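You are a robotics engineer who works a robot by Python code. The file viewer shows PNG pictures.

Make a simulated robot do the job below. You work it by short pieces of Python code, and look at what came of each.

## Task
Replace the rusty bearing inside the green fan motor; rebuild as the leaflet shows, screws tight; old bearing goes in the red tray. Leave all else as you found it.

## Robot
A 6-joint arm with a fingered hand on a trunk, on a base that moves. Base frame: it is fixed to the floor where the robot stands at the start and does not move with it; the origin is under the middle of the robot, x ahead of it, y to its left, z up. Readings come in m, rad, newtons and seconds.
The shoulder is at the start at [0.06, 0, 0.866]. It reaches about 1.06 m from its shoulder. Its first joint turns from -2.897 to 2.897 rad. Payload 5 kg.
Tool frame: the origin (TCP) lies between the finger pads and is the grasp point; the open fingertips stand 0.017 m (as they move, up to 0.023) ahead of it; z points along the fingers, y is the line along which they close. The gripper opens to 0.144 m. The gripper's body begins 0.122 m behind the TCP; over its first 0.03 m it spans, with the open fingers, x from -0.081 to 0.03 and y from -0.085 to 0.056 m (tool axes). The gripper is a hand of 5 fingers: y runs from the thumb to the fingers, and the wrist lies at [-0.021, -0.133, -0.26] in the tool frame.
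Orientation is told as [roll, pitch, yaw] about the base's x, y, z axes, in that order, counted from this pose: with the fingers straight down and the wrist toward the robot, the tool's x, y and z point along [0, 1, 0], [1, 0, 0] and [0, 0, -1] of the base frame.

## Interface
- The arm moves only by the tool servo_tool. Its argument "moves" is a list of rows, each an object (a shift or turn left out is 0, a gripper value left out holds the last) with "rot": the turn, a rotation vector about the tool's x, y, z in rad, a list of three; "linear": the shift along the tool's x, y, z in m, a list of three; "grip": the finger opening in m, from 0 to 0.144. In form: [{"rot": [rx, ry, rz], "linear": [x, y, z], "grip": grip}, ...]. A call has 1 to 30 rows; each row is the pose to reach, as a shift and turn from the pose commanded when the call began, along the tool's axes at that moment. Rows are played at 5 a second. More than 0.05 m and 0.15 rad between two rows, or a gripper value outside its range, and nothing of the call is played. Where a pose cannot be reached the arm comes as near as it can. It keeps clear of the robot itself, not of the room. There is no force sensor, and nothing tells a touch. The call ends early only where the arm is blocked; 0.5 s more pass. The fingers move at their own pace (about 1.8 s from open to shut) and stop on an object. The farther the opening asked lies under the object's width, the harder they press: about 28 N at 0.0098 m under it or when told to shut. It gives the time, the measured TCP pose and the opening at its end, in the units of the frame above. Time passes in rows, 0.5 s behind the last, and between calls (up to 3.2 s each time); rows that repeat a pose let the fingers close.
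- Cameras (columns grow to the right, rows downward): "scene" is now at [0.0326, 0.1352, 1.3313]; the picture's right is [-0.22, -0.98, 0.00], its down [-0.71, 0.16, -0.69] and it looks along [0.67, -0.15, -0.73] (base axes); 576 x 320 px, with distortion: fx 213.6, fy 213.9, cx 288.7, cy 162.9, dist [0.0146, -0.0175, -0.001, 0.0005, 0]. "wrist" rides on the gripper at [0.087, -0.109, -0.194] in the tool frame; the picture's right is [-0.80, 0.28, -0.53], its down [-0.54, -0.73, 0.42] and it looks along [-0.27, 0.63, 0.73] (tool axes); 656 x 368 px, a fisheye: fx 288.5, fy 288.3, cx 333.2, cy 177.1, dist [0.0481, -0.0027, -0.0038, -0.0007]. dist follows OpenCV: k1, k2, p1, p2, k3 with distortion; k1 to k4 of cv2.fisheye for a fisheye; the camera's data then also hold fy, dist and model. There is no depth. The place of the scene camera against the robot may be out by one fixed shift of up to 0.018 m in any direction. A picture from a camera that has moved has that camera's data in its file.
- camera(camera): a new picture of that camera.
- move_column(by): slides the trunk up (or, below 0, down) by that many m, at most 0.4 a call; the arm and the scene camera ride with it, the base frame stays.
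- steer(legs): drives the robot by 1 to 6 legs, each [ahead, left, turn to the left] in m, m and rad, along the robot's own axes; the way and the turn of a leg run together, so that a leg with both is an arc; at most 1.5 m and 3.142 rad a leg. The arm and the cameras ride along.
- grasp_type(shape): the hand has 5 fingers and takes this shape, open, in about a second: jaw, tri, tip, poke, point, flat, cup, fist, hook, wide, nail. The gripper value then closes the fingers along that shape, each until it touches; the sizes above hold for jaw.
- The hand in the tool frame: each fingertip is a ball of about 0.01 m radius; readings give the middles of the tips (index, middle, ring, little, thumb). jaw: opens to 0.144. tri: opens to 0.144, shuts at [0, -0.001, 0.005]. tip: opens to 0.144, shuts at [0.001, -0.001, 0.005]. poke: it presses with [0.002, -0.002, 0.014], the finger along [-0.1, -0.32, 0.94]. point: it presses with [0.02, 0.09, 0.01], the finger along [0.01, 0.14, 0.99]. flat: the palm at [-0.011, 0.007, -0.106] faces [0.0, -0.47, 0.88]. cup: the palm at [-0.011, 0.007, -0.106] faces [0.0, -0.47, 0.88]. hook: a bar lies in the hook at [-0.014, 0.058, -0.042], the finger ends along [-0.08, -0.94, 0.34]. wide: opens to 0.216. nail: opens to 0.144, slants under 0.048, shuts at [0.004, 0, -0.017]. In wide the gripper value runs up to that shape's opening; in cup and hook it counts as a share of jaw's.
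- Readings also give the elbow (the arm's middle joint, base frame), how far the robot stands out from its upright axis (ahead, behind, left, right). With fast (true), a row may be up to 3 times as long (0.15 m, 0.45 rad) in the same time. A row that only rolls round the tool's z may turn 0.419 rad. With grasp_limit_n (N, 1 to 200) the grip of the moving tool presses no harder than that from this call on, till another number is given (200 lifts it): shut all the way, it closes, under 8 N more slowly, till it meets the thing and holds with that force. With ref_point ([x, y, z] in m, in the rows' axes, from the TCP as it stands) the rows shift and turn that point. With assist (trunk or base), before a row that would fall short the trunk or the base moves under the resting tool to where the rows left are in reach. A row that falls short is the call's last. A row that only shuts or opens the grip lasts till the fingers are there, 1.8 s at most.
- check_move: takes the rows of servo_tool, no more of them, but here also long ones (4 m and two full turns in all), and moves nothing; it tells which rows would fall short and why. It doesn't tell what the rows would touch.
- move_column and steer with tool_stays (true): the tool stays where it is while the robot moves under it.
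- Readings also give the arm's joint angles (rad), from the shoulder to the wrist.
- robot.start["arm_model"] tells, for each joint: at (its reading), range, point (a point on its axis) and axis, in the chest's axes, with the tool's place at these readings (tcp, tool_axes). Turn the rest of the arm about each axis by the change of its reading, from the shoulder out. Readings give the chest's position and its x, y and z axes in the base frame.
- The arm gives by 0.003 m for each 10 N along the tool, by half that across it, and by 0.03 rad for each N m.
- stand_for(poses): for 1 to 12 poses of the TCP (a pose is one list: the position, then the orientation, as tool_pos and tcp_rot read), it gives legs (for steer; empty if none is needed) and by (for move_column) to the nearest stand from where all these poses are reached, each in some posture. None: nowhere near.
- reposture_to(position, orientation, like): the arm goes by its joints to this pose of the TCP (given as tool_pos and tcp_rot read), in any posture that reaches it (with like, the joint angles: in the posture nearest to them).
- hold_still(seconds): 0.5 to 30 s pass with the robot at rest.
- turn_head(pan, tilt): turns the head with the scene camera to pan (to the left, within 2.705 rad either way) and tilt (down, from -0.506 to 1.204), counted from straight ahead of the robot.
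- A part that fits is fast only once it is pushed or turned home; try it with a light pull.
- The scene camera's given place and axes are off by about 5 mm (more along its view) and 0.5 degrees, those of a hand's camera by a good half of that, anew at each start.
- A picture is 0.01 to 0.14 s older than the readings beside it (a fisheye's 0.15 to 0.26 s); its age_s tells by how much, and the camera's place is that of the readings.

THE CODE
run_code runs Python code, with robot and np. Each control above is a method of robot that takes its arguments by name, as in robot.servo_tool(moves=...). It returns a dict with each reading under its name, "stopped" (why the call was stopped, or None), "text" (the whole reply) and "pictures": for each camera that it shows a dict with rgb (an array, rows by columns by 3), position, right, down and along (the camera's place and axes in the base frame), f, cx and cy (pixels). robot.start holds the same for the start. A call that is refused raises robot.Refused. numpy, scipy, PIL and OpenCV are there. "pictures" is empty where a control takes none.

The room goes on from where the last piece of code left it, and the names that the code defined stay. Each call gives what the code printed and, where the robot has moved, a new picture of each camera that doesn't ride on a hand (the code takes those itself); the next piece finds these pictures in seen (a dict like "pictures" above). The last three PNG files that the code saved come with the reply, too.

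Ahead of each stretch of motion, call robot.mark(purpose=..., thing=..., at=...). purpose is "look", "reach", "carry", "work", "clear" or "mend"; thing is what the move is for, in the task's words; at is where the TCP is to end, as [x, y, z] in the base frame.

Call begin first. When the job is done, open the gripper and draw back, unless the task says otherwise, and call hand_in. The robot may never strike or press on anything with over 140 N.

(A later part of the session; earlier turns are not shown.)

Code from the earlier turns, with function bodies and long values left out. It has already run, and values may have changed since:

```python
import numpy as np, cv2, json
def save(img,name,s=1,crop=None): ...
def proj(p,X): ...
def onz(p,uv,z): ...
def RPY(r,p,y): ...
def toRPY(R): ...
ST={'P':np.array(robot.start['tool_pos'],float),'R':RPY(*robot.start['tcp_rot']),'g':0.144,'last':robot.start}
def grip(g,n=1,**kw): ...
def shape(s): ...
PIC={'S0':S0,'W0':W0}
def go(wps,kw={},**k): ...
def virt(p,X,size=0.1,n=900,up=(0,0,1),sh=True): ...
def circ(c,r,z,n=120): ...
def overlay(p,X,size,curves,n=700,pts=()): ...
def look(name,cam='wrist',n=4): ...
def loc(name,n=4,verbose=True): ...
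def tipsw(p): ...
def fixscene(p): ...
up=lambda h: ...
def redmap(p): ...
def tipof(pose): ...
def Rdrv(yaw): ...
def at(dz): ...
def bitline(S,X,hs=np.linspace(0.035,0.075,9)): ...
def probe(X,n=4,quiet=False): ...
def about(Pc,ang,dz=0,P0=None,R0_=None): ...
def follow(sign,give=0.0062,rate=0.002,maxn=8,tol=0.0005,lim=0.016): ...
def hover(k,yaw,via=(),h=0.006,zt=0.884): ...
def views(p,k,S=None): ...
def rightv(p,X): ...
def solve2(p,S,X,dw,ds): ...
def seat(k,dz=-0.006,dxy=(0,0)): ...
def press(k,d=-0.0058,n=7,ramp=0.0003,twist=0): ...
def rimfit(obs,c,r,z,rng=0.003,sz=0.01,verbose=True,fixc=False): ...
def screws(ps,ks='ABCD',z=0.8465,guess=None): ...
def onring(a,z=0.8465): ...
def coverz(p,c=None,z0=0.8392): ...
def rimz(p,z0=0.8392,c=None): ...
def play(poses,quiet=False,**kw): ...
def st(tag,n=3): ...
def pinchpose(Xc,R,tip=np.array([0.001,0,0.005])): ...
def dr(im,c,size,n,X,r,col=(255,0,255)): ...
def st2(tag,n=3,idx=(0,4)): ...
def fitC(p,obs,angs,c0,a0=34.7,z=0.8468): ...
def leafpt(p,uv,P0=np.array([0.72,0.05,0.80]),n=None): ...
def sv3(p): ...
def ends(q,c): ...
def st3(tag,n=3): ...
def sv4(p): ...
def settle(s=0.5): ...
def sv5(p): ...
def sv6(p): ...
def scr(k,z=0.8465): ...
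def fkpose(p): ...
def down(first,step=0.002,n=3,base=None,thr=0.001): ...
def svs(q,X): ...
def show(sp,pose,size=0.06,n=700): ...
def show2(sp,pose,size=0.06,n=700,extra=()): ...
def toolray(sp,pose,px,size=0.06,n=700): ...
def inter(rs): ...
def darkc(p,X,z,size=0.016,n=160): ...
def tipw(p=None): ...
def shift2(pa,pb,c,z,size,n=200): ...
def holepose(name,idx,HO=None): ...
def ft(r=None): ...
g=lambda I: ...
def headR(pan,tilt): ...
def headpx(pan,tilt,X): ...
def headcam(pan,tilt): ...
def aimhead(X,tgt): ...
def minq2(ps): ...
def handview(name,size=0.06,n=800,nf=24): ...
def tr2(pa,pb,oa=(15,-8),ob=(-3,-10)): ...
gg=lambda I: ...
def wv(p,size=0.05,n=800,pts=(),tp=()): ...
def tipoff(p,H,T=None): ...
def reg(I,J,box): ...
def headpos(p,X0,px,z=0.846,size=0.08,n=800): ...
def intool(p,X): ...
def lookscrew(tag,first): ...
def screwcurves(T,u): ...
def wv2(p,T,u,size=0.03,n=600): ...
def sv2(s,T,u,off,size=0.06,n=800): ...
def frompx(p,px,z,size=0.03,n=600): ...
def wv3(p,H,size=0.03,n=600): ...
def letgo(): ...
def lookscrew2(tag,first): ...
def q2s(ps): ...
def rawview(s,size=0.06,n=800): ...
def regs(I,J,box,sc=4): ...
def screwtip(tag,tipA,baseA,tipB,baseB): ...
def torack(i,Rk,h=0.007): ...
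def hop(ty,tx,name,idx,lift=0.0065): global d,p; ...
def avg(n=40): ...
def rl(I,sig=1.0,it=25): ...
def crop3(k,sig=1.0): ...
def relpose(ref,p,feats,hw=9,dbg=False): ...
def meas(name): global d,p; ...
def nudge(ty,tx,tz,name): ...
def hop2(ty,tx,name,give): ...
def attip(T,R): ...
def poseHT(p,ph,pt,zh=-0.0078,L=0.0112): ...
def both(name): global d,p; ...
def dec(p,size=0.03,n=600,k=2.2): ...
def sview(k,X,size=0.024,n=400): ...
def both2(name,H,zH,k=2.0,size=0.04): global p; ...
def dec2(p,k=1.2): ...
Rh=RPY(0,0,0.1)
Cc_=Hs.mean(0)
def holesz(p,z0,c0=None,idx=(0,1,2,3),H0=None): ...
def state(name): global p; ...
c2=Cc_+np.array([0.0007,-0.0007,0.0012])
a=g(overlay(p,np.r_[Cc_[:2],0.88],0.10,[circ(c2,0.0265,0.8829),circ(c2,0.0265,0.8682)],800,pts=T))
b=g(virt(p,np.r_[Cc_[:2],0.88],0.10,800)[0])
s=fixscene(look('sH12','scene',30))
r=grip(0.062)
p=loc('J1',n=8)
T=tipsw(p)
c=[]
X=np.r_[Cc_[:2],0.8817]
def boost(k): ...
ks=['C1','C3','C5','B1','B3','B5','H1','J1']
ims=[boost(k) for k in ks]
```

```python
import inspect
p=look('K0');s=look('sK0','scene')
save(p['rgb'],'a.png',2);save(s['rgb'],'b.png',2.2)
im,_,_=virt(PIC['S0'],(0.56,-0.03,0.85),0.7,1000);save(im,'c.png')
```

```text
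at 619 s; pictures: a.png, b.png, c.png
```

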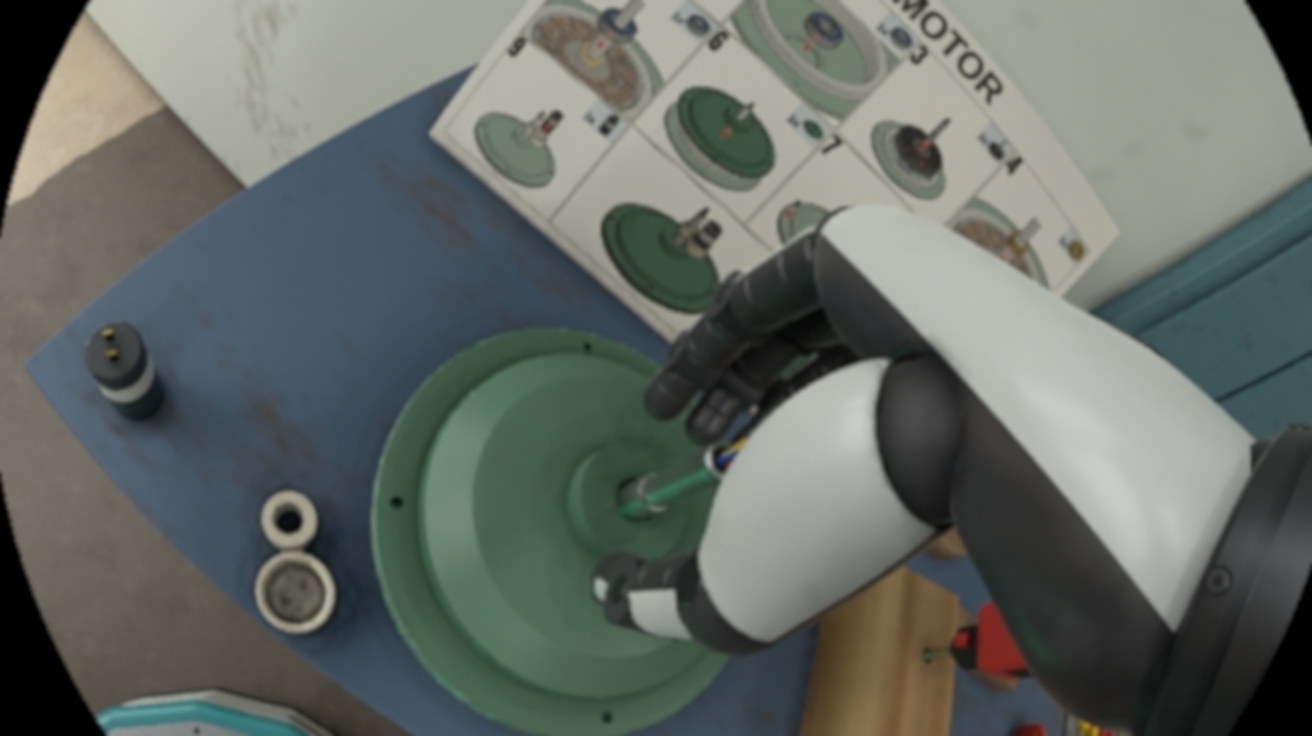

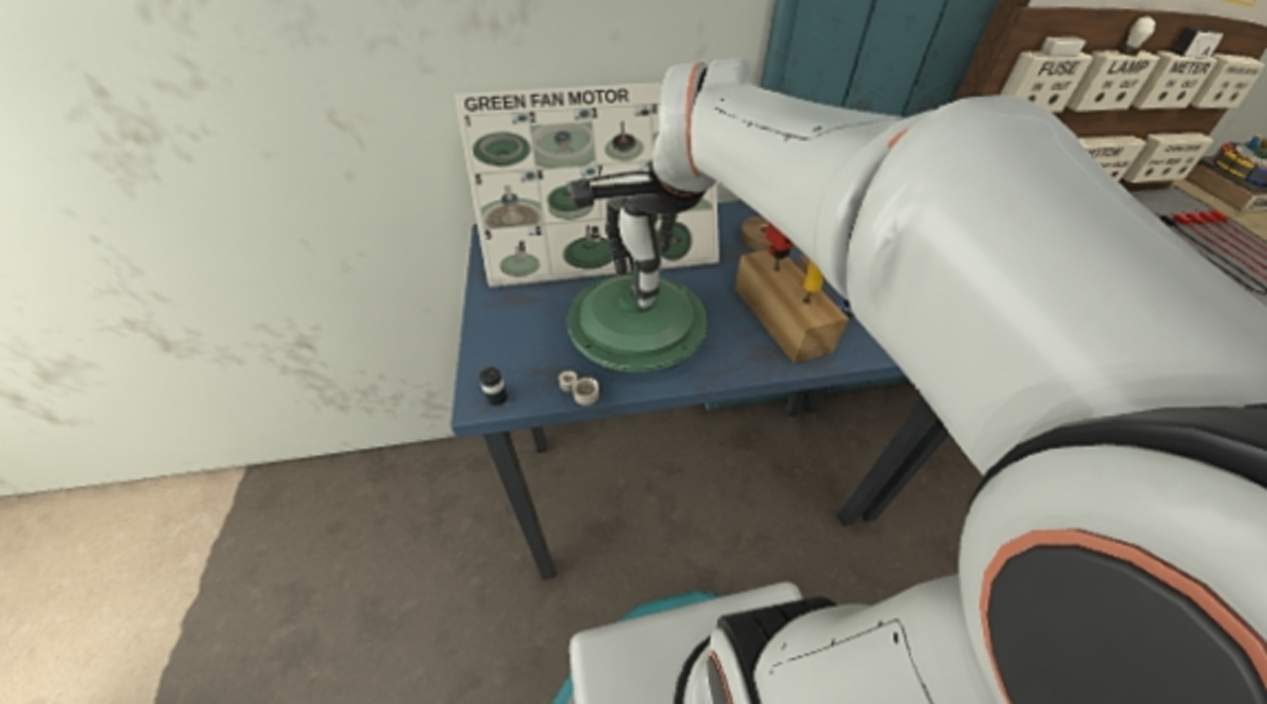

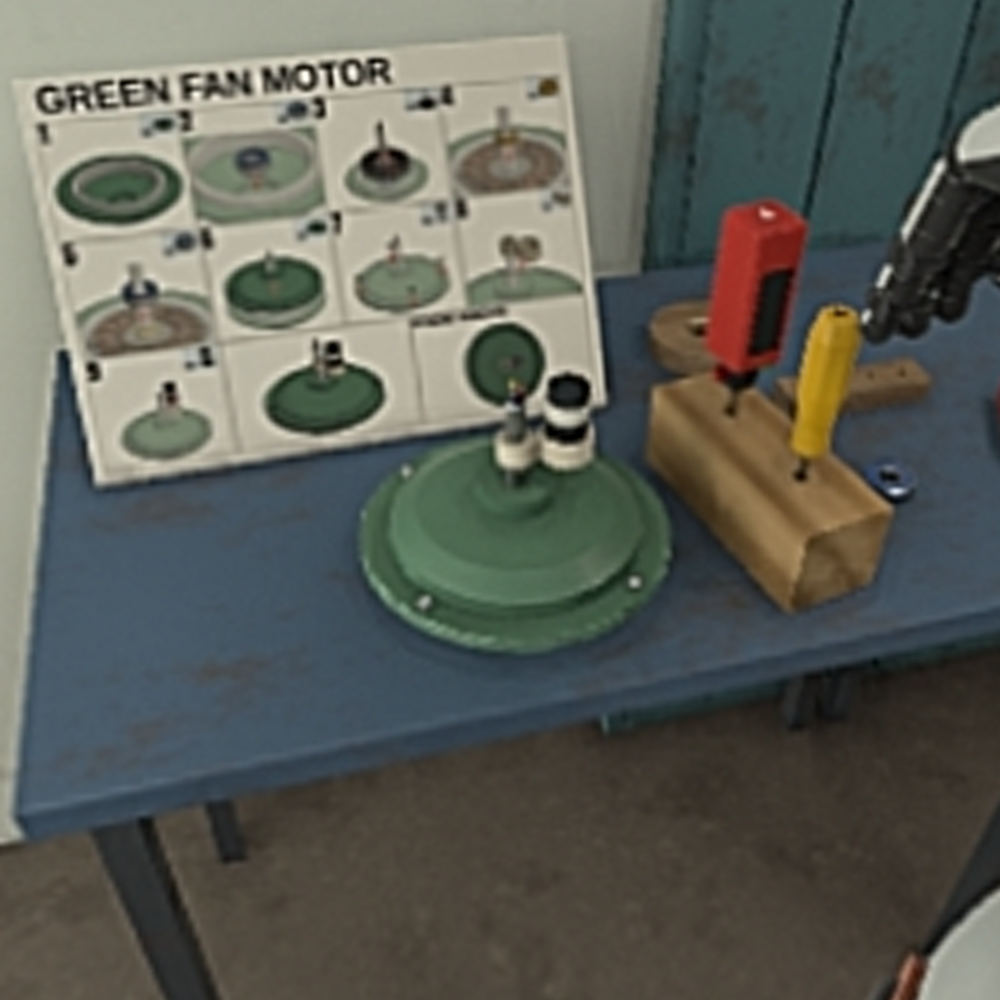

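```python
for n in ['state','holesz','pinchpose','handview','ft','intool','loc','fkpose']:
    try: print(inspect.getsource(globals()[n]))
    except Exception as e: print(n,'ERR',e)
for k in ['H%d'%i for i in range(1,13)]+['J1','K0']:
    p=PIC[k]
    print(k,list(p.keys()) if k=='H1' else '')
    try:
        T=tipsw(p)
        print('  cmd',np.round(p['cmd'][0],4),np.round(toRPY(p['cmd'][1]),2),'pose',np.round(p['pose'][0],4))
        for i in (0,1,4):
            d=T[i,:2]-Cc_[:2];print('    ',i,'r %.1f z %.4f az %.0f'%(np.hypot(*d)*1e3,T[i,2],np.degrees(np.arctan2(d[1],d[0]))),np.round(p['tips'][i],4))
    except Exception as e: print('ERR',e)
```

```text
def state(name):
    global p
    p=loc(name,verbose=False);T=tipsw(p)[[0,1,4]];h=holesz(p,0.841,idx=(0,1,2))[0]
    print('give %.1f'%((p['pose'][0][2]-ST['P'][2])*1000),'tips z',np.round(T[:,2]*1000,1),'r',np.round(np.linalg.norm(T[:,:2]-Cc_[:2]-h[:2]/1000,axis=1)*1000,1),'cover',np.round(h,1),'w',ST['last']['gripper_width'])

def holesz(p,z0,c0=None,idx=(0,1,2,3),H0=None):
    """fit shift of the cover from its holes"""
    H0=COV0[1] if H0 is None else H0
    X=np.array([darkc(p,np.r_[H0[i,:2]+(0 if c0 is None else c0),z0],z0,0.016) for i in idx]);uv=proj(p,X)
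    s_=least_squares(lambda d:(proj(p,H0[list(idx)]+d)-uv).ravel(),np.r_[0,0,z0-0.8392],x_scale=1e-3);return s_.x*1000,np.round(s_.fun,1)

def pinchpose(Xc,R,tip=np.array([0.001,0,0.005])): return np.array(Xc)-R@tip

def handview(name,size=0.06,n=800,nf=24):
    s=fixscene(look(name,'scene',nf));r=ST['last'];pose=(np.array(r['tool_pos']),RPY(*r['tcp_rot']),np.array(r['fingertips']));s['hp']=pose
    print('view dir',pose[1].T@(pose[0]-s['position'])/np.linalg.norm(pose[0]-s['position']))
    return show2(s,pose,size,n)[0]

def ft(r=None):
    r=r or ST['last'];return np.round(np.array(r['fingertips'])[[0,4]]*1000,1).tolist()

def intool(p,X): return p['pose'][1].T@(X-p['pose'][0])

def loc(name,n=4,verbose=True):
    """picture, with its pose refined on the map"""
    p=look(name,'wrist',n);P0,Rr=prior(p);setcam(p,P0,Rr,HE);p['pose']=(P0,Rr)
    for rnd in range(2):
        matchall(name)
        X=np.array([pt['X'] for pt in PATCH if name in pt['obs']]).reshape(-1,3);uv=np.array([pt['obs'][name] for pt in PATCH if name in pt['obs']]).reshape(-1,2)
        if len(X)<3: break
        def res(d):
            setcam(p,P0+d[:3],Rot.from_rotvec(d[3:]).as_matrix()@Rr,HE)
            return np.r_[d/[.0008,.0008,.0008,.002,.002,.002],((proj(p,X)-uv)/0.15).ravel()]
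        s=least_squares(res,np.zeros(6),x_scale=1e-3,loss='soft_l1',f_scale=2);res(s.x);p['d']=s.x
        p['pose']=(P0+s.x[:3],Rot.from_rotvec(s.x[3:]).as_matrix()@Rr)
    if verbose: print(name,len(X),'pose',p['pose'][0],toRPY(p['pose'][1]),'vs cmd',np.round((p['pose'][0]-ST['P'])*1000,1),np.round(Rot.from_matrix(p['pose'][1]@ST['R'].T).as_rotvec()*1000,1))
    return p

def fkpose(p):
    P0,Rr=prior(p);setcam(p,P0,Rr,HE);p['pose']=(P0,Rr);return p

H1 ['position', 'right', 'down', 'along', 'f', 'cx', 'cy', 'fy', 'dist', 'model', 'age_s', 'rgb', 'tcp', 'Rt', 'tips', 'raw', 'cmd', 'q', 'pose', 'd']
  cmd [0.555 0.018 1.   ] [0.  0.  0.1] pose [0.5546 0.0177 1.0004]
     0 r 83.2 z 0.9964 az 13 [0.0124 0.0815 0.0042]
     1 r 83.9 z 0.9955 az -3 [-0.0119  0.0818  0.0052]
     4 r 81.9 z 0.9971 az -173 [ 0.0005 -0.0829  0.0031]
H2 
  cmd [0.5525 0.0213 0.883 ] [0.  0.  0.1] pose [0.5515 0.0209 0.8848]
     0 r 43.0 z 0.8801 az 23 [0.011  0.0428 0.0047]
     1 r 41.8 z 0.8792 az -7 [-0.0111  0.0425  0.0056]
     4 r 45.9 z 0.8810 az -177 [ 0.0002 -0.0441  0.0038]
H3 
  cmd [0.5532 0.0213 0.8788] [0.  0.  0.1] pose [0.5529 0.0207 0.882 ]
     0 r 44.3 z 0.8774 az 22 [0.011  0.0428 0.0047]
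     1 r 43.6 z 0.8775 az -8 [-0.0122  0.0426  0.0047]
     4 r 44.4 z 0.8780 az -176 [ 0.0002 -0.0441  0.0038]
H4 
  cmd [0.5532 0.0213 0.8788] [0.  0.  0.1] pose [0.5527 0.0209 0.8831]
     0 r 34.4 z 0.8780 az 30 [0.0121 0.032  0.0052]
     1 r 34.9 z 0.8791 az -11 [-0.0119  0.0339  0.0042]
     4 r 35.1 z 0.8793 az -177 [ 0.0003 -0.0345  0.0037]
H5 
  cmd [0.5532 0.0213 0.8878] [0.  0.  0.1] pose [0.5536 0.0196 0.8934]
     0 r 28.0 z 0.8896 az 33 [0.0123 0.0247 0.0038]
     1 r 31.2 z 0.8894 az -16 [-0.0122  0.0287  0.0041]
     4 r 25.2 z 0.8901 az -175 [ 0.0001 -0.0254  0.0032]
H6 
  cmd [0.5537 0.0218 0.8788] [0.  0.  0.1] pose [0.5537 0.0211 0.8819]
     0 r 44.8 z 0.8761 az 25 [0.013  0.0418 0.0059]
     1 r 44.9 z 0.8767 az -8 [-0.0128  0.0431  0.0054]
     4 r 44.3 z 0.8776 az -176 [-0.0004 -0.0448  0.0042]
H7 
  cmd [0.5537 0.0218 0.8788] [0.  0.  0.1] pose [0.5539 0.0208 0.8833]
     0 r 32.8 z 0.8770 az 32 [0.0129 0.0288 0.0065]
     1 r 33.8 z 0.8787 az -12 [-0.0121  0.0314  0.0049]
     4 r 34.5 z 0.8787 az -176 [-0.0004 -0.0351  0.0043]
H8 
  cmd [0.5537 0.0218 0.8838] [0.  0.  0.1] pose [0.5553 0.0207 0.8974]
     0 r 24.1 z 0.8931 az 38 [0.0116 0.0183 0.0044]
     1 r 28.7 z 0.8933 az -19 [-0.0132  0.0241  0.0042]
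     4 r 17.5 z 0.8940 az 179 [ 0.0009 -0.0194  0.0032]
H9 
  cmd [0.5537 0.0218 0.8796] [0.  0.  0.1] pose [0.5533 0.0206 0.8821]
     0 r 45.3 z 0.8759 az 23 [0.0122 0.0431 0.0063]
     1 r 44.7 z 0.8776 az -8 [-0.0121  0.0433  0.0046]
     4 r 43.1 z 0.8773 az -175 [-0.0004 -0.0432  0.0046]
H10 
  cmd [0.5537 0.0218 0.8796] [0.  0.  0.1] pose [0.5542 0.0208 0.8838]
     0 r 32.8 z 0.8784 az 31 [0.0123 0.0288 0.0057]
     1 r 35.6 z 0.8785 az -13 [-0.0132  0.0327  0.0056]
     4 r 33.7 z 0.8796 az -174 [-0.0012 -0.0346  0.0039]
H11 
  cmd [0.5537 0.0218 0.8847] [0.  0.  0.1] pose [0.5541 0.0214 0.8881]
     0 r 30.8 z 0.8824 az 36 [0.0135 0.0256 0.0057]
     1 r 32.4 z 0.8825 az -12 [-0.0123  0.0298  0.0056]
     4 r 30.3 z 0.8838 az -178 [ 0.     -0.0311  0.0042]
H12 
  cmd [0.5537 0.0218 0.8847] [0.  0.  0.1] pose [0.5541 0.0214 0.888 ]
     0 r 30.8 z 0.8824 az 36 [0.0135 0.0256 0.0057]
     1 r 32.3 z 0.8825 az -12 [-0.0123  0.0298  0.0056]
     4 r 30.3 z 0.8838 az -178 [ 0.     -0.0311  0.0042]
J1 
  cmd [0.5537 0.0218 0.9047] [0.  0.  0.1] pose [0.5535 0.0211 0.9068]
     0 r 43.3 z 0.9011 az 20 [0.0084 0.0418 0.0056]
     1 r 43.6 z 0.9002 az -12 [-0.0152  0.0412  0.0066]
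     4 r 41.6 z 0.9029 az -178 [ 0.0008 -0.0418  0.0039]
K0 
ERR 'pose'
at 619 s; pictures: none, as the robot has not moved
```

```python
hubc=np.array([0.5534,0.0192,0.875])
for k,p in PIC.items():
    if p.get('model')=='fisheye':
        d=p['position']-hubc
        el=np.degrees(np.arctan2(d[2],np.hypot(d[0],d[1])))
        uv=proj(p,hubc)[0]
        if el<45 and 0<uv[0]<656 and 0<uv[1]<368: print(k,'el %.0f d %.3f'%(el,np.linalg.norm(d)),np.round(uv),end=' | ')
```

```text
W6 el 24 d 0.407 [467. 172.] | W7 el 22 d 0.401 [476. 167.] | W12 el 27 d 0.315 [430. 142.] | W13 el 26 d 0.310 [437. 136.] | W23 el 16 d 0.500 [449. 341.] | W24 el 17 d 0.482 [446. 338.] | Wt el -0 d 0.197 [317. 175.] | W80 el 12 d 0.254 [288. 213.] | W81 el 4 d 0.209 [334. 193.] | W82 el 3 d 0.193 [344. 175.] | W83 el 3 d 0.193 [344. 175.] | W84 el -14 d 0.192 [375. 157.] | W85 el -16 d 0.195 [381. 160.] | W86 el -16 d 0.195 [381. 163.] | W89 el 3 d 0.183 [319. 135.] | W90 el -1 d 0.220 [301. 211.] | W91 el 38 d 0.290 [406. 286.] | W92 el 34 d 0.273 [428. 280.] | W93 el 32 d 0.268 [437. 278.] | W94 el 32 d 0.268 [438. 279.] | W95 el 33 d 0.269 [432. 279.] | W96 el 36 d 0.280 [415. 282.] | R16 el 28 d 0.428 [17.  3.] | R39 el 34 d 0.433 [26. 26.] | D1 el 30 d 0.295 [391. 288.] | D2 el 26 d 0.284 [413. 287.] | D3 el 25 d 0.281 [418. 285.] | D5 el 32 d 0.300 [382. 287.] | D6 el 28 d 0.279 [417. 286.] | D7 el 27 d 0.276 [421. 285.] | D8 el 31 d 0.289 [399. 286.] | D9 el 27 d 0.277 [422. 285.] | D10 el 27 d 0.277 [422. 285.] | D11 el 27 d 0.278 [421. 285.] | D12 el 27 d 0.278 [419. 285.] | D13 el 31 d 0.289 [401. 287.] | D14 el 38 d 0.316 [360. 288.] |
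at 619 s; pictures: none, as the robot has not moved
```

```python
ims=[]
for k in ['W80','W81','W90']:
    im,_,_=virt(PIC[k],(0.555,-0.035,0.86),0.26,1100);save(im[250:850],k+'.png')
```

```text
at 619 s; pictures: W80.png, W81.png, W90.png
```

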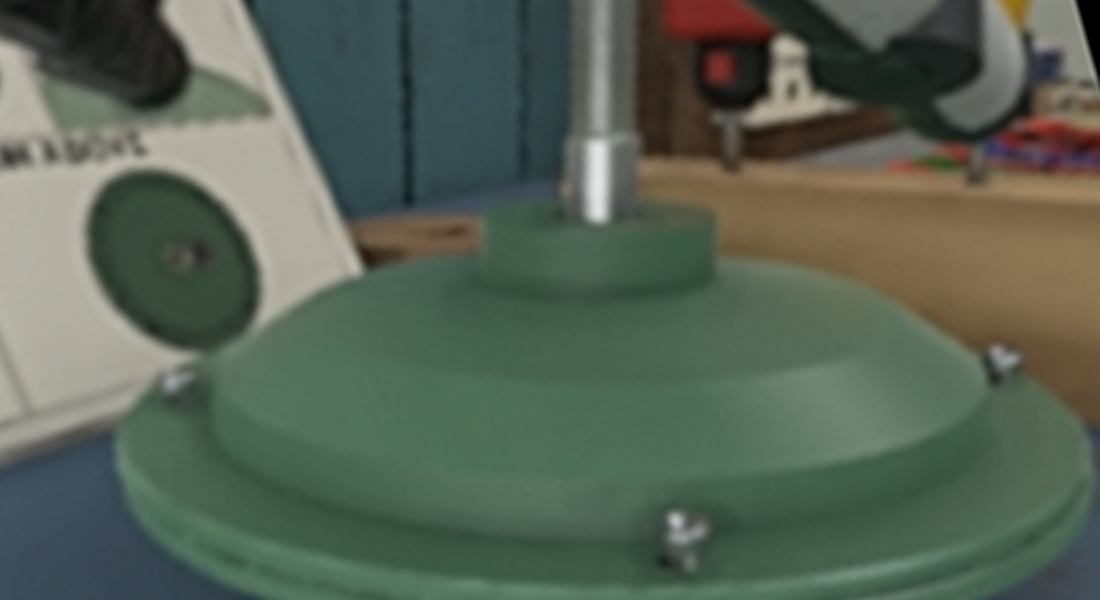

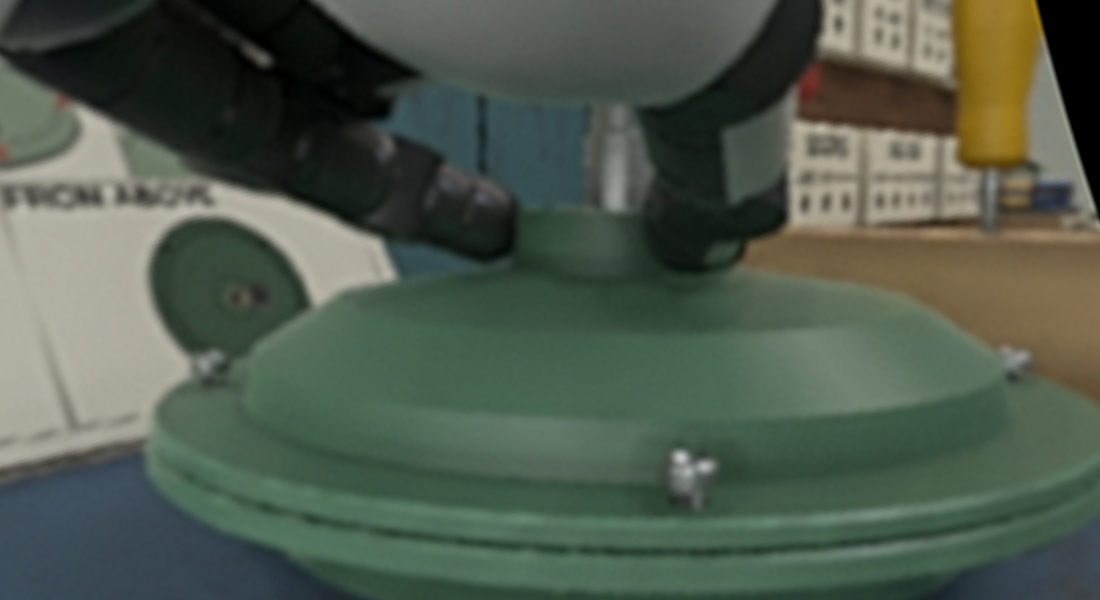

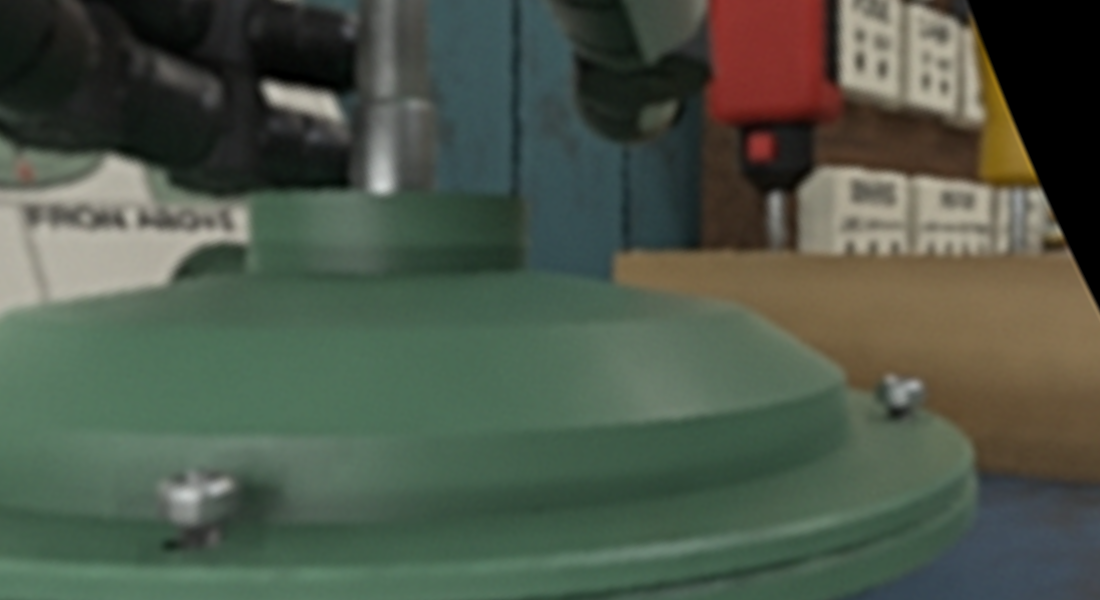

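```python
for k in ['sL1','sL2','sCA','sCB','sBA','sBB','sH12','sR40']:
    s=PIC[k];print(k,'hp' in s, np.round(s['position'],3), np.round(s['hp'][0],3) if 'hp' in s else '', np.round(s['hp'][2][[0,4]],4).tolist() if 'hp' in s else '', np.round(s['hp'][1].T@(s['hp'][0]-s['position']),3) if 'hp' in s else '')
ims=[]
for k in ['H3','H10','H11']:
    p=PIC[k];im,_,fw=virt(p,(0.5534,0.0192,0.885),0.13,700);ims.append(g(im) if callable(g) else im)
save(np.hstack(ims),'a.png')
```

```text
sL1 True [0.024 0.14  1.324] [0.219 0.28  1.262] [[0.0049, 0.01, -0.0158], [0.0032, -0.0115, -0.0189]] [0.026 0.246 0.018]
sL2 True [0.024 0.14  1.324] [0.22  0.278 1.262] [[0.0049, 0.01, -0.0158], [0.0032, -0.0115, -0.0189]] [-0.236  0.06   0.046]
sCA True [0.024 0.14  1.324] [0.219 0.277 1.261] [[0.0052, 0.0076, -0.0162], [0.0033, -0.0123, -0.0182]] [0.022 0.245 0.018]
sCB True [0.024 0.14  1.324] [0.22  0.278 1.262] [[0.0052, 0.0076, -0.0162], [0.0024, -0.0125, -0.0173]] [-0.236  0.061  0.047]
sBA True [0.024 0.14  1.324] [0.219 0.278 1.261] [[0.0051, 0.0094, -0.0154], [0.0031, -0.0143, -0.0182]] [0.024 0.246 0.018]
sBB True [0.024 0.14  1.324] [0.221 0.28  1.262] [[0.0051, 0.0094, -0.0154], [0.0031, -0.0143, -0.0182]] [-0.237  0.063  0.047]
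sH12 False [0.024 0.14  1.324]   
sR40 True [0.024 0.14  1.324] [ 0.661 -0.338  0.841] [[0.0069, 0.0032, -0.0198], [0.003, -0.0156, -0.0156]] [-0.679  0.072  0.634]
at 619 s; pictures: none, as the robot has not moved
```

```python
def gam(im,gm=0.55): return (255*(im/255.)**gm).astype(np.uint8)
ims=[]
for k in ['H3','H10','H11']:
    p=PIC[k];im,_,fw=virt(p,(0.5534,0.0192,0.885),0.13,600);ims.append(gam(im))
save(np.hstack(ims),'h1.png')
ims=[]
for k in ['sL2','sCB','sL1']:
    im=show2(PIC[k],PIC[k]['hp'],0.11,600)[0];ims.append(gam(im))
save(np.hstack(ims),'h2.png')
```

```text
at 619 s; pictures: h1.png, h2.png
```

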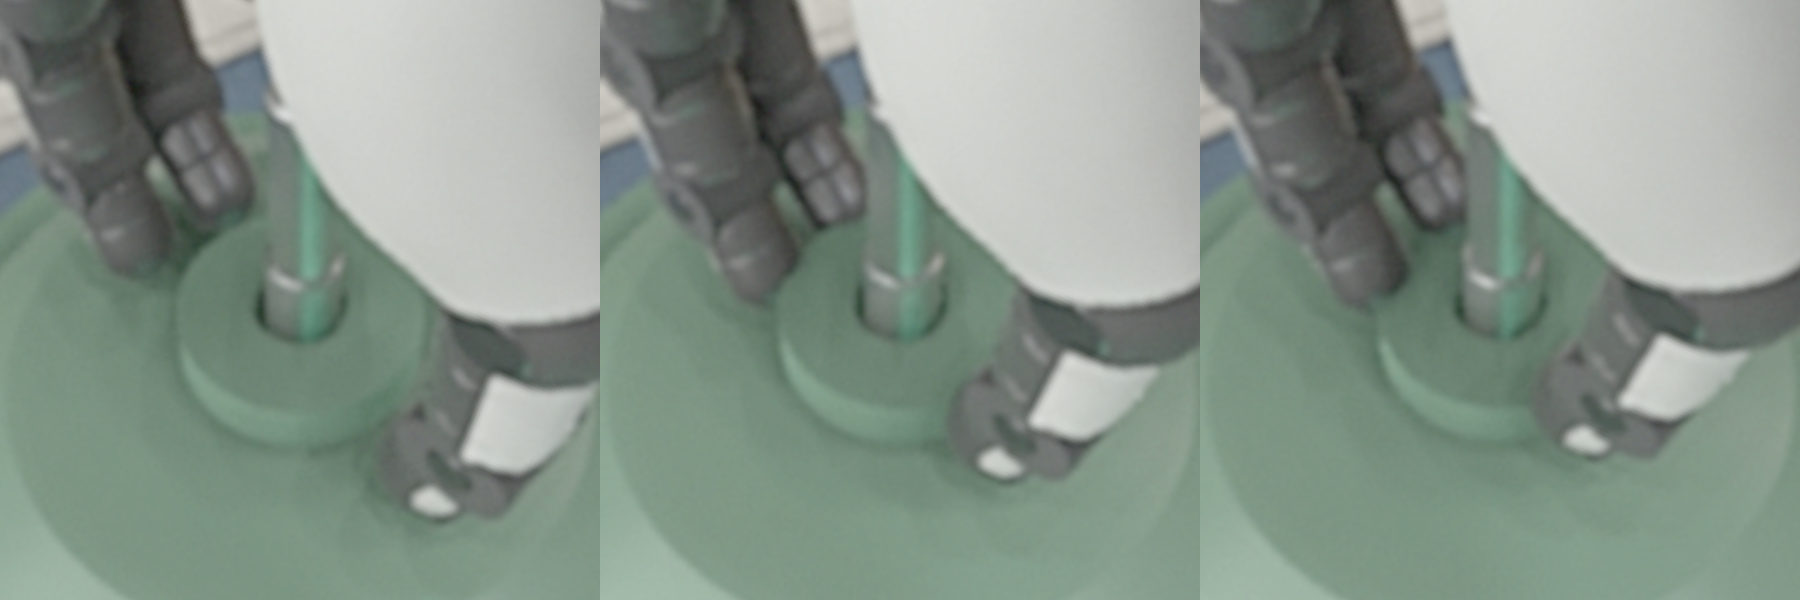

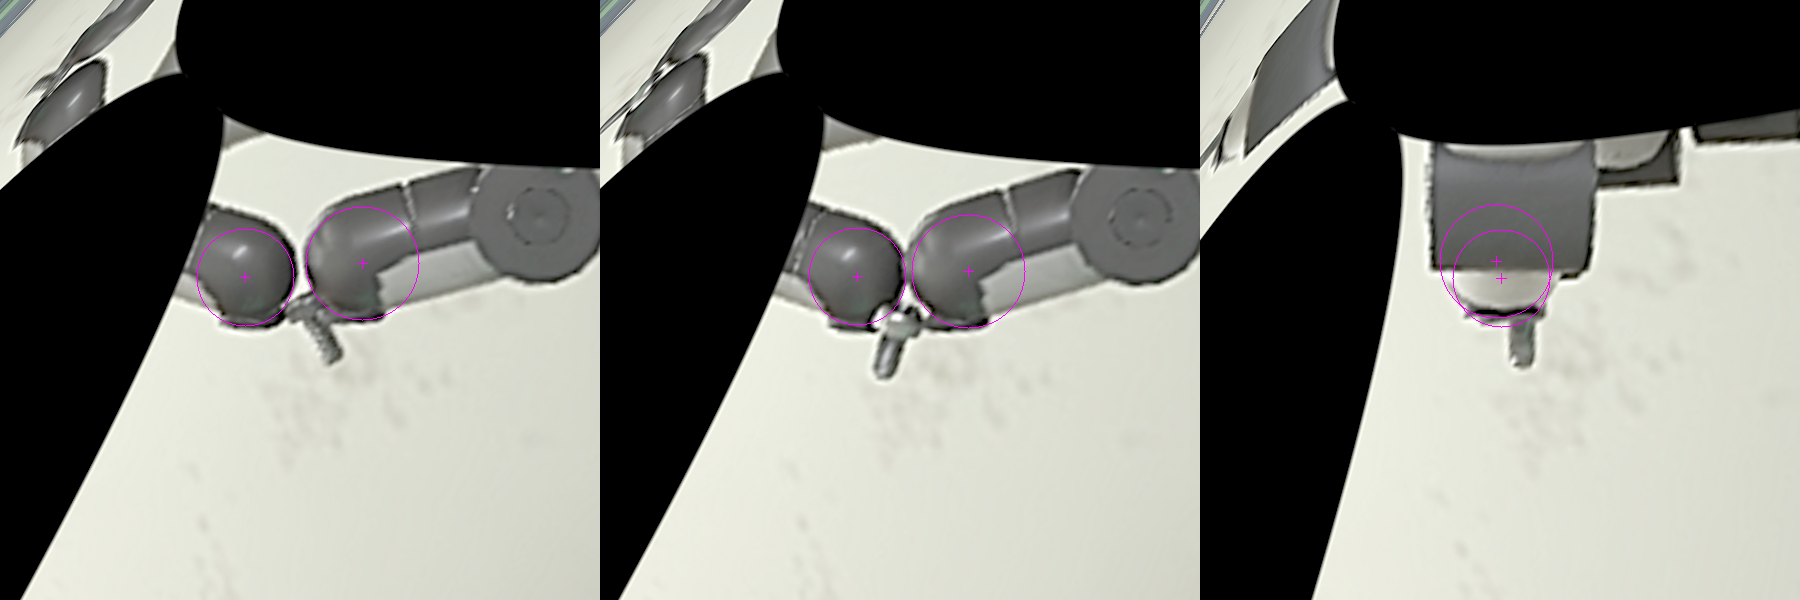

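```python
def drawc(im,fw,c,r,z,col):
    a=np.linspace(0,2*np.pi,90);X=np.c_[c[0]+r*np.cos(a),c[1]+r*np.sin(a),np.full(90,z)]
    for q in fw(X): cv2.circle(im,(int(round(q[0])),int(round(q[1]))),1,col,-1)
def drawball(im,fw,p,T,r,size,n,X0,col=(255,0,255)):
    q=fw(T)[0];rr=r/size*n*np.linalg.norm(np.array(X0)-p['position'])/np.linalg.norm(T-p['position'])
    for a in np.linspace(0,6.28,40): cv2.circle(im,(int(q[0]+rr*np.cos(a)),int(q[1]+rr*np.sin(a))),1,col,-1)
ims=[]
X0=(0.5534,0.0192,0.885)
for k in ['H3','H10','H11','H5']:
    p=PIC[k];im,_,fw=virt(p,X0,0.11,650);im=np.ascontiguousarray(gam(im,0.6))
    drawc(im,fw,Cc_,0.0265,0.8817,(255,255,0));drawc(im,fw,Cc_,0.0265,0.867,(0,255,255))
    T=tipsw(p)
    for i,r in((0,.009),(1,.009),(4,.0105)): drawball(im,fw,p,T[i],r,0.11,650,X0)
    ims.append(im)
save(np.vstack([np.hstack(ims[:2]),np.hstack(ims[2:])]),'h3.png')
```

```text
at 619 s; pictures: h3.png
```

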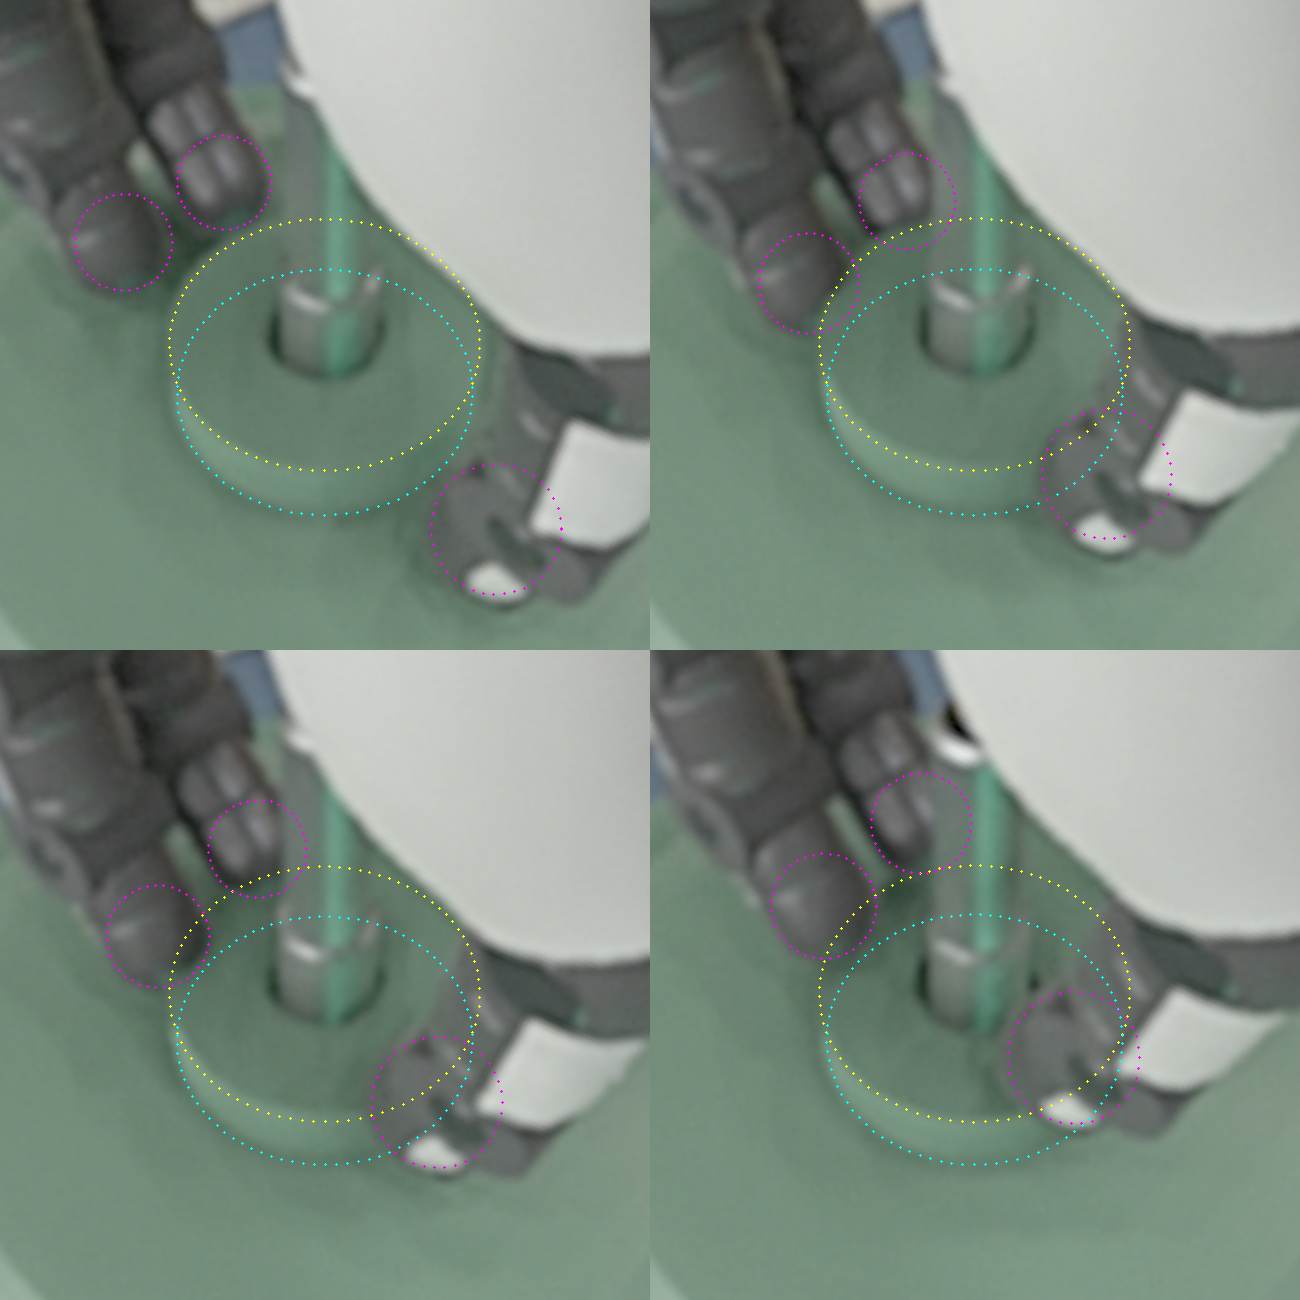

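```python
seen_=set()
for k,p in PIC.items():
    if 'tips' in p and p['tips'] is not None:
        t=np.array(p['tips'])
        if t[0,2]<-0.003 or t[1,2]<-0.01:
            key=tuple(np.round(t[[0,1,4]].ravel()*300))
            if key not in seen_:
                seen_.add(key);print(k,np.round(t*1000).astype(int).tolist())
save(gam(PIC['sL2']['rgb'],0.7),'h1.png',2.5);save(gam(PIC['R41']['rgb'],0.7),'h2.png',2)
```

```text
Sx [[1, 35, -9], [-13, -4, -82], [-35, -8, -92], [-53, -8, -100], [0, -34, -12]]
W76 [[0, 40, -5], [-13, -4, -67], [-35, -10, -78], [-51, -12, -88], [1, -41, -6]]
W77 [[0, 42, -2], [-12, -5, -67], [-35, -10, -78], [-51, -12, -88], [1, -44, -4]]
W80 [[3, 82, 4], [-13, -6, -64], [-36, -11, -79], [-51, -12, -89], [0, -82, 3]]
W81 [[0, 29, 5], [-12, -3, -83], [-36, -6, -93], [-53, -8, -101], [0, -31, 3]]
W82 [[0, 40, 5], [-12, -5, -68], [-35, -10, -79], [-51, -12, -89], [0, -42, 4]]
W84 [[0, 41, 6], [-12, -7, -67], [-36, -10, -80], [-51, -11, -88], [0, -43, 4]]
W85 [[-1, 27, 6], [-12, -4, -84], [-37, -5, -93], [-52, -8, -100], [-2, -32, 4]]
W86 [[1, 42, 6], [-14, -5, -68], [-37, -10, -79], [-52, -13, -88], [0, -45, 5]]
W87 [[0, 80, 4], [-13, -5, -67], [-37, -10, -79], [-52, -11, -88], [0, -83, 2]]
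W91 [[3, 23, -16], [-14, -6, -66], [-36, -10, -79], [-51, -12, -89], [3, -25, -17]]
W92 [[4, 21, -16], [-12, -7, -67], [-36, -10, -78], [-51, -12, -89], [4, -23, -19]]
W94 [[5, 10, -17], [-12, -4, -80], [-35, -8, -90], [-50, -9, -98], [3, -13, -18]]
W95 [[5, 10, -16], [-12, -3, -77], [-35, -8, -87], [-52, -10, -95], [3, -13, -18]]
R4 [[5, 10, -16], [-13, -4, -81], [-36, -7, -91], [-53, -10, -98], [3, -12, -19]]
tmp [[5, 8, -14], [-12, -4, -80], [-35, -6, -90], [-52, -9, -98], [3, -12, -18]]
R7 [[5, 10, -16], [-13, -4, -81], [-36, -7, -91], [-53, -10, -98], [3, -12, -19]]
R11 [[3, 21, -16], [-12, -6, -67], [-35, -10, -79], [-52, -12, -88], [3, -21, -16]]
C4 [[5, 10, -16], [-11, -6, -78], [-35, -9, -89], [-52, -10, -96], [3, -13, -18]]
C5 [[6, 9, -16], [-12, -5, -77], [-36, -8, -88], [-52, -10, -96], [3, -13, -18]]
sCB [[5, 8, -16], [-13, -4, -77], [-36, -9, -87], [-51, -10, -95], [2, -12, -17]]
sCA [[5, 8, -16], [-12, -5, -77], [-36, -9, -87], [-51, -10, -96], [3, -12, -18]]
sCB2 [[5, 8, -15], [-12, -5, -76], [-34, -8, -87], [-51, -10, -95], [5, -12, -16]]
R12 [[6, 8, -16], [-11, -6, -77], [-35, -9, -87], [-51, -10, -95], [4, -11, -18]]
R15 [[6, 8, -16], [-12, -5, -76], [-35, -9, -87], [-51, -10, -95], [4, -11, -18]]
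R16 [[3, 20, -16], [-12, -5, -66], [-34, -10, -78], [-51, -12, -88], [3, -22, -18]]
B5 [[5, 10, -16], [-12, -5, -77], [-36, -8, -87], [-51, -10, -95], [3, -14, -18]]
sBA [[5, 9, -15], [-11, -5, -76], [-35, -8, -87], [-51, -10, -95], [3, -14, -18]]
R17 [[5, 9, -15], [-12, -5, -76], [-35, -9, -87], [-51, -10, -95], [3, -13, -18]]
R19 [[5, 9, -15], [-12, -4, -80], [-36, -7, -90], [-52, -9, -98], [3, -13, -18]]
R22 [[5, 9, -15], [-12, -4, -79], [-34, -7, -90], [-52, -8, -98], [4, -13, -18]]
R31 [[7, 8, -15], [-12, -3, -82], [-35, -7, -90], [-52, -8, -98], [3, -13, -18]]
R32 [[5, 8, -14], [-13, -4, -76], [-36, -7, -86], [-50, -10, -95], [4, -13, -18]]
R33 [[5, 8, -14], [-12, -4, -80], [-35, -6, -90], [-52, -9, -98], [3, -14, -18]]
R35 [[5, 8, -15], [-12, -5, -77], [-35, -8, -86], [-52, -10, -95], [4, -14, -17]]
R36 [[5, 8, -15], [-12, -5, -76], [-35, -8, -86], [-52, -10, -95], [3, -13, -18]]
R39 [[4, 20, -16], [-12, -5, -67], [-34, -10, -79], [-50, -11, -88], [3, -21, -18]]
D5 [[5, 7, -16], [-12, -4, -81], [-35, -7, -91], [-52, -8, -98], [3, -11, -19]]
D6 [[4, 21, -15], [-12, -5, -67], [-35, -10, -79], [-51, -12, -87], [3, -21, -17]]
D8 [[6, 7, -16], [-12, -4, -81], [-35, -8, -90], [-51, -9, -98], [4, -11, -18]]
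D9 [[4, 22, -16], [-13, -6, -68], [-35, -11, -78], [-52, -11, -87], [3, -22, -17]]
D10 [[5, 10, -16], [-12, -5, -73], [-37, -10, -85], [-51, -11, -94], [3, -14, -18]]
D12 [[5, 10, -16], [-12, -3, -83], [-36, -8, -93], [-53, -8, -99], [3, -13, -18]]
R40 [[7, 3, -20], [-12, -4, -82], [-36, -6, -92], [-53, -8, -99], [3, -16, -16]]
R41 [[6, 3, -20], [-12, -3, -82], [-35, -7, -92], [-52, -8, -99], [3, -16, -14]]
R44 [[6, 3, -20], [-12, -3, -83], [-36, -6, -93], [-53, -8, -100], [1, -15, -15]]
at 619 s; pictures: h1.png, h2.png
```

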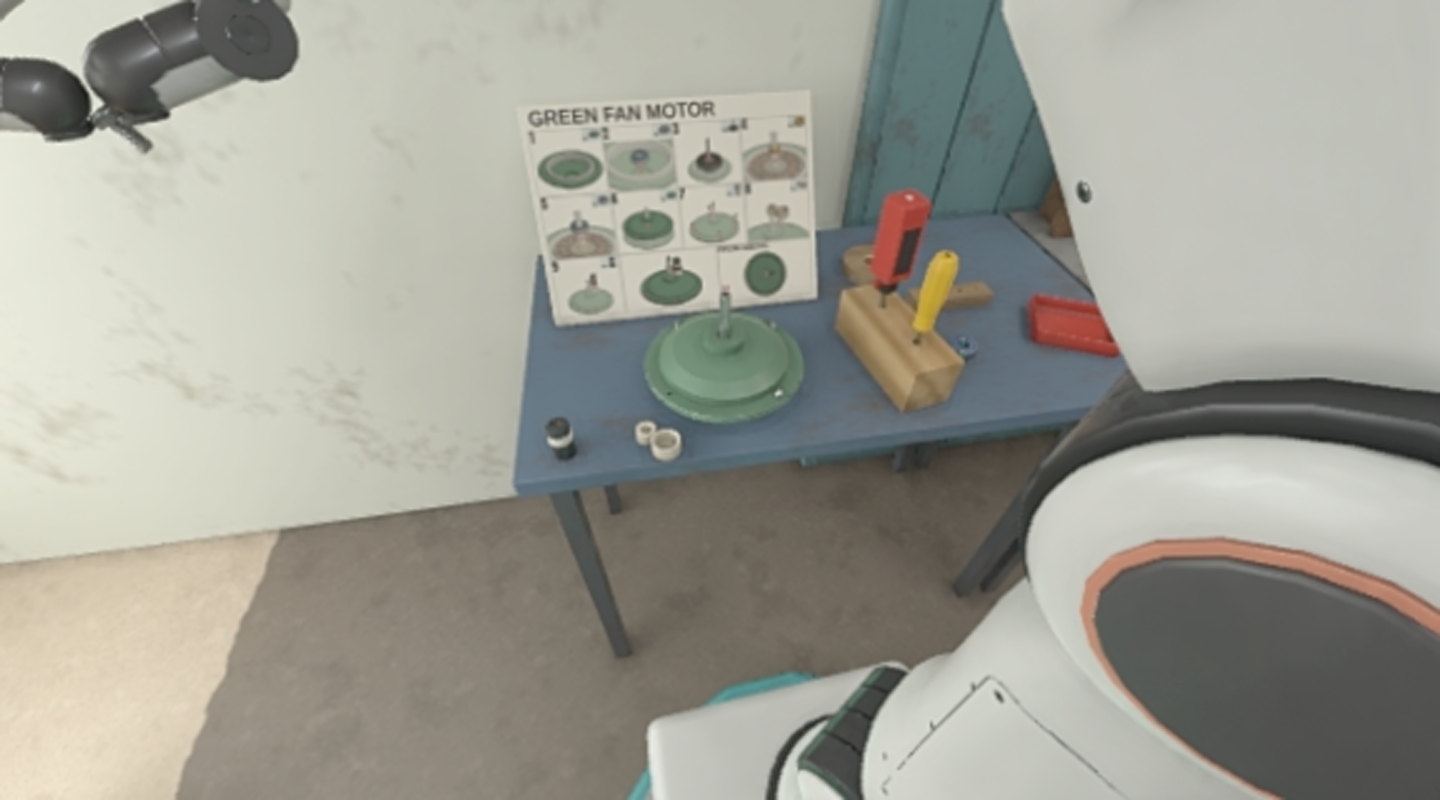

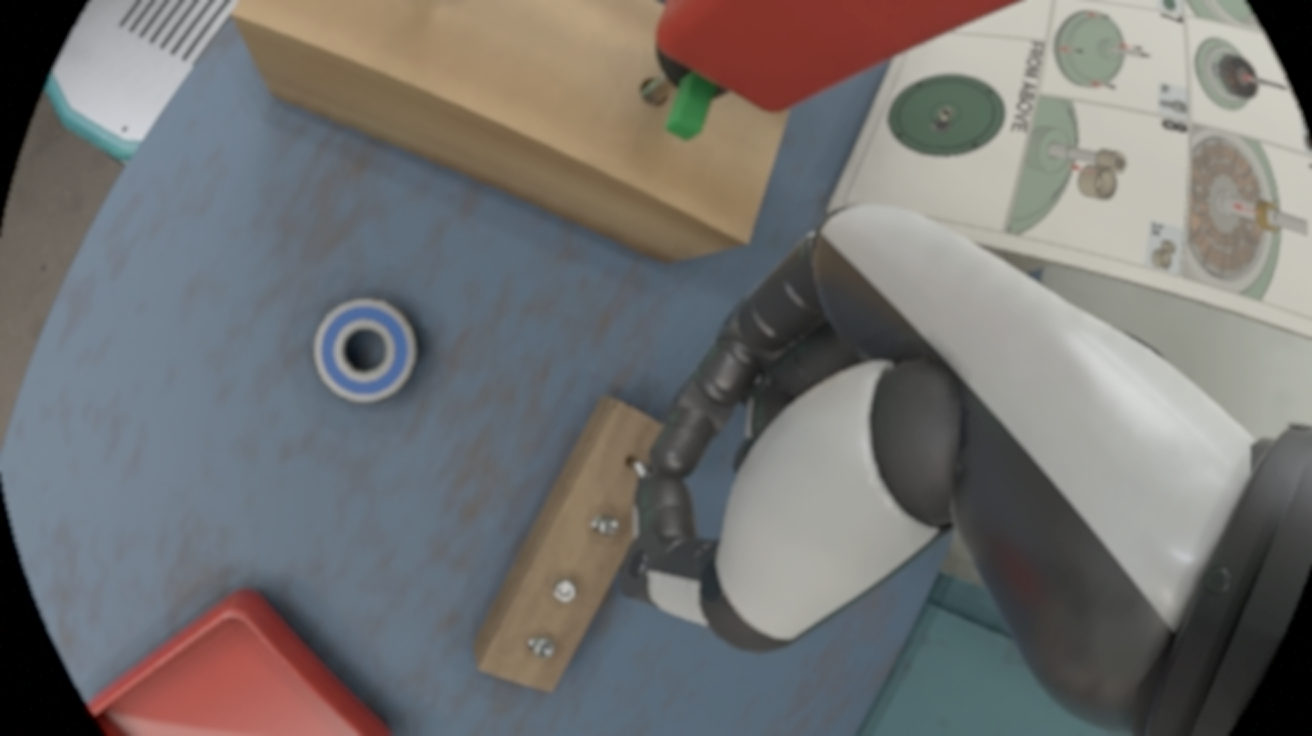

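```python
Rn=RPY(0.13,-0.02,0.1)
OFF=np.array([0.0002,0.0007,-0.002])
def hubpose(zc,zt,c=None,R=None):
    c=Cc_ if c is None else c;R=Rn if R is None else R
    return np.array([c[0],c[1],zc])-R@np.array([0.001,-0.0003,zt])+OFF
robot.mark(purpose='reach',thing='top cover of the fan motor',at=[float(v) for v in hubpose(0.8765,-0.007)])
go([(hubpose(0.905,0.0),Rn)],v=0.01,w=0.06)
shape('nail')
go([(hubpose(0.895,-0.006),Rn,0.059)],v=0.002)
settle();p=loc('K1');print(np.round(p['tips']*1000,1));T=tipsw(p);print(T[[0,4]],ST['last']['gripper_width'])
save(p['rgb'],'k1.png',2)
```

```text
t 620.6 pos [0.5537, 0.0185, 0.9043] rot [0.126, -0.022, 0.106] w 0.0615 | err mm [-0.3 -0.5  1.4] mrad [-4. -2.  6.] stopped None
t 621.5 pos [0.5535, 0.0184, 0.9044] rot [0.125, -0.024, 0.103] w 0.1398 | err mm [-0.5 -0.6  1.5] mrad [-5. -4.  3.] stopped None
[[0.0, 0.0794, 0.0038], [-0.011, -0.0071, -0.0618], [-0.0366, -0.0103, -0.0751], [-0.0506, -0.0127, -0.0826], [-0.0006, -0.0819, 0.0028]]
t 624.6 pos [0.5528, 0.0196, 0.8898] rot [0.125, -0.02, 0.104] w 0.0599 | err mm [-1.2 -0.2  2.9] mrad [-5. -1.  4.] stopped None
K1 30 pose [0.5542 0.0189 0.8888] [ 0.1257 -0.0204  0.1057] vs cmd [ 0.1 -0.9  1.8] [-4.3 -0.8  5.6]
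[[ -0.3  40.2  -6.3]
 [-12.9  -4.9 -66.4]
 [-34.3  -9.3 -78.8]
 [-51.1 -12.7 -87.5]
 [ -0.4 -41.5  -6.1]]
[[0.5941 0.022  0.8958]
 [0.5129 0.0133 0.8939]] 0.0598
at 625 s; pictures: scene, k1.png
```

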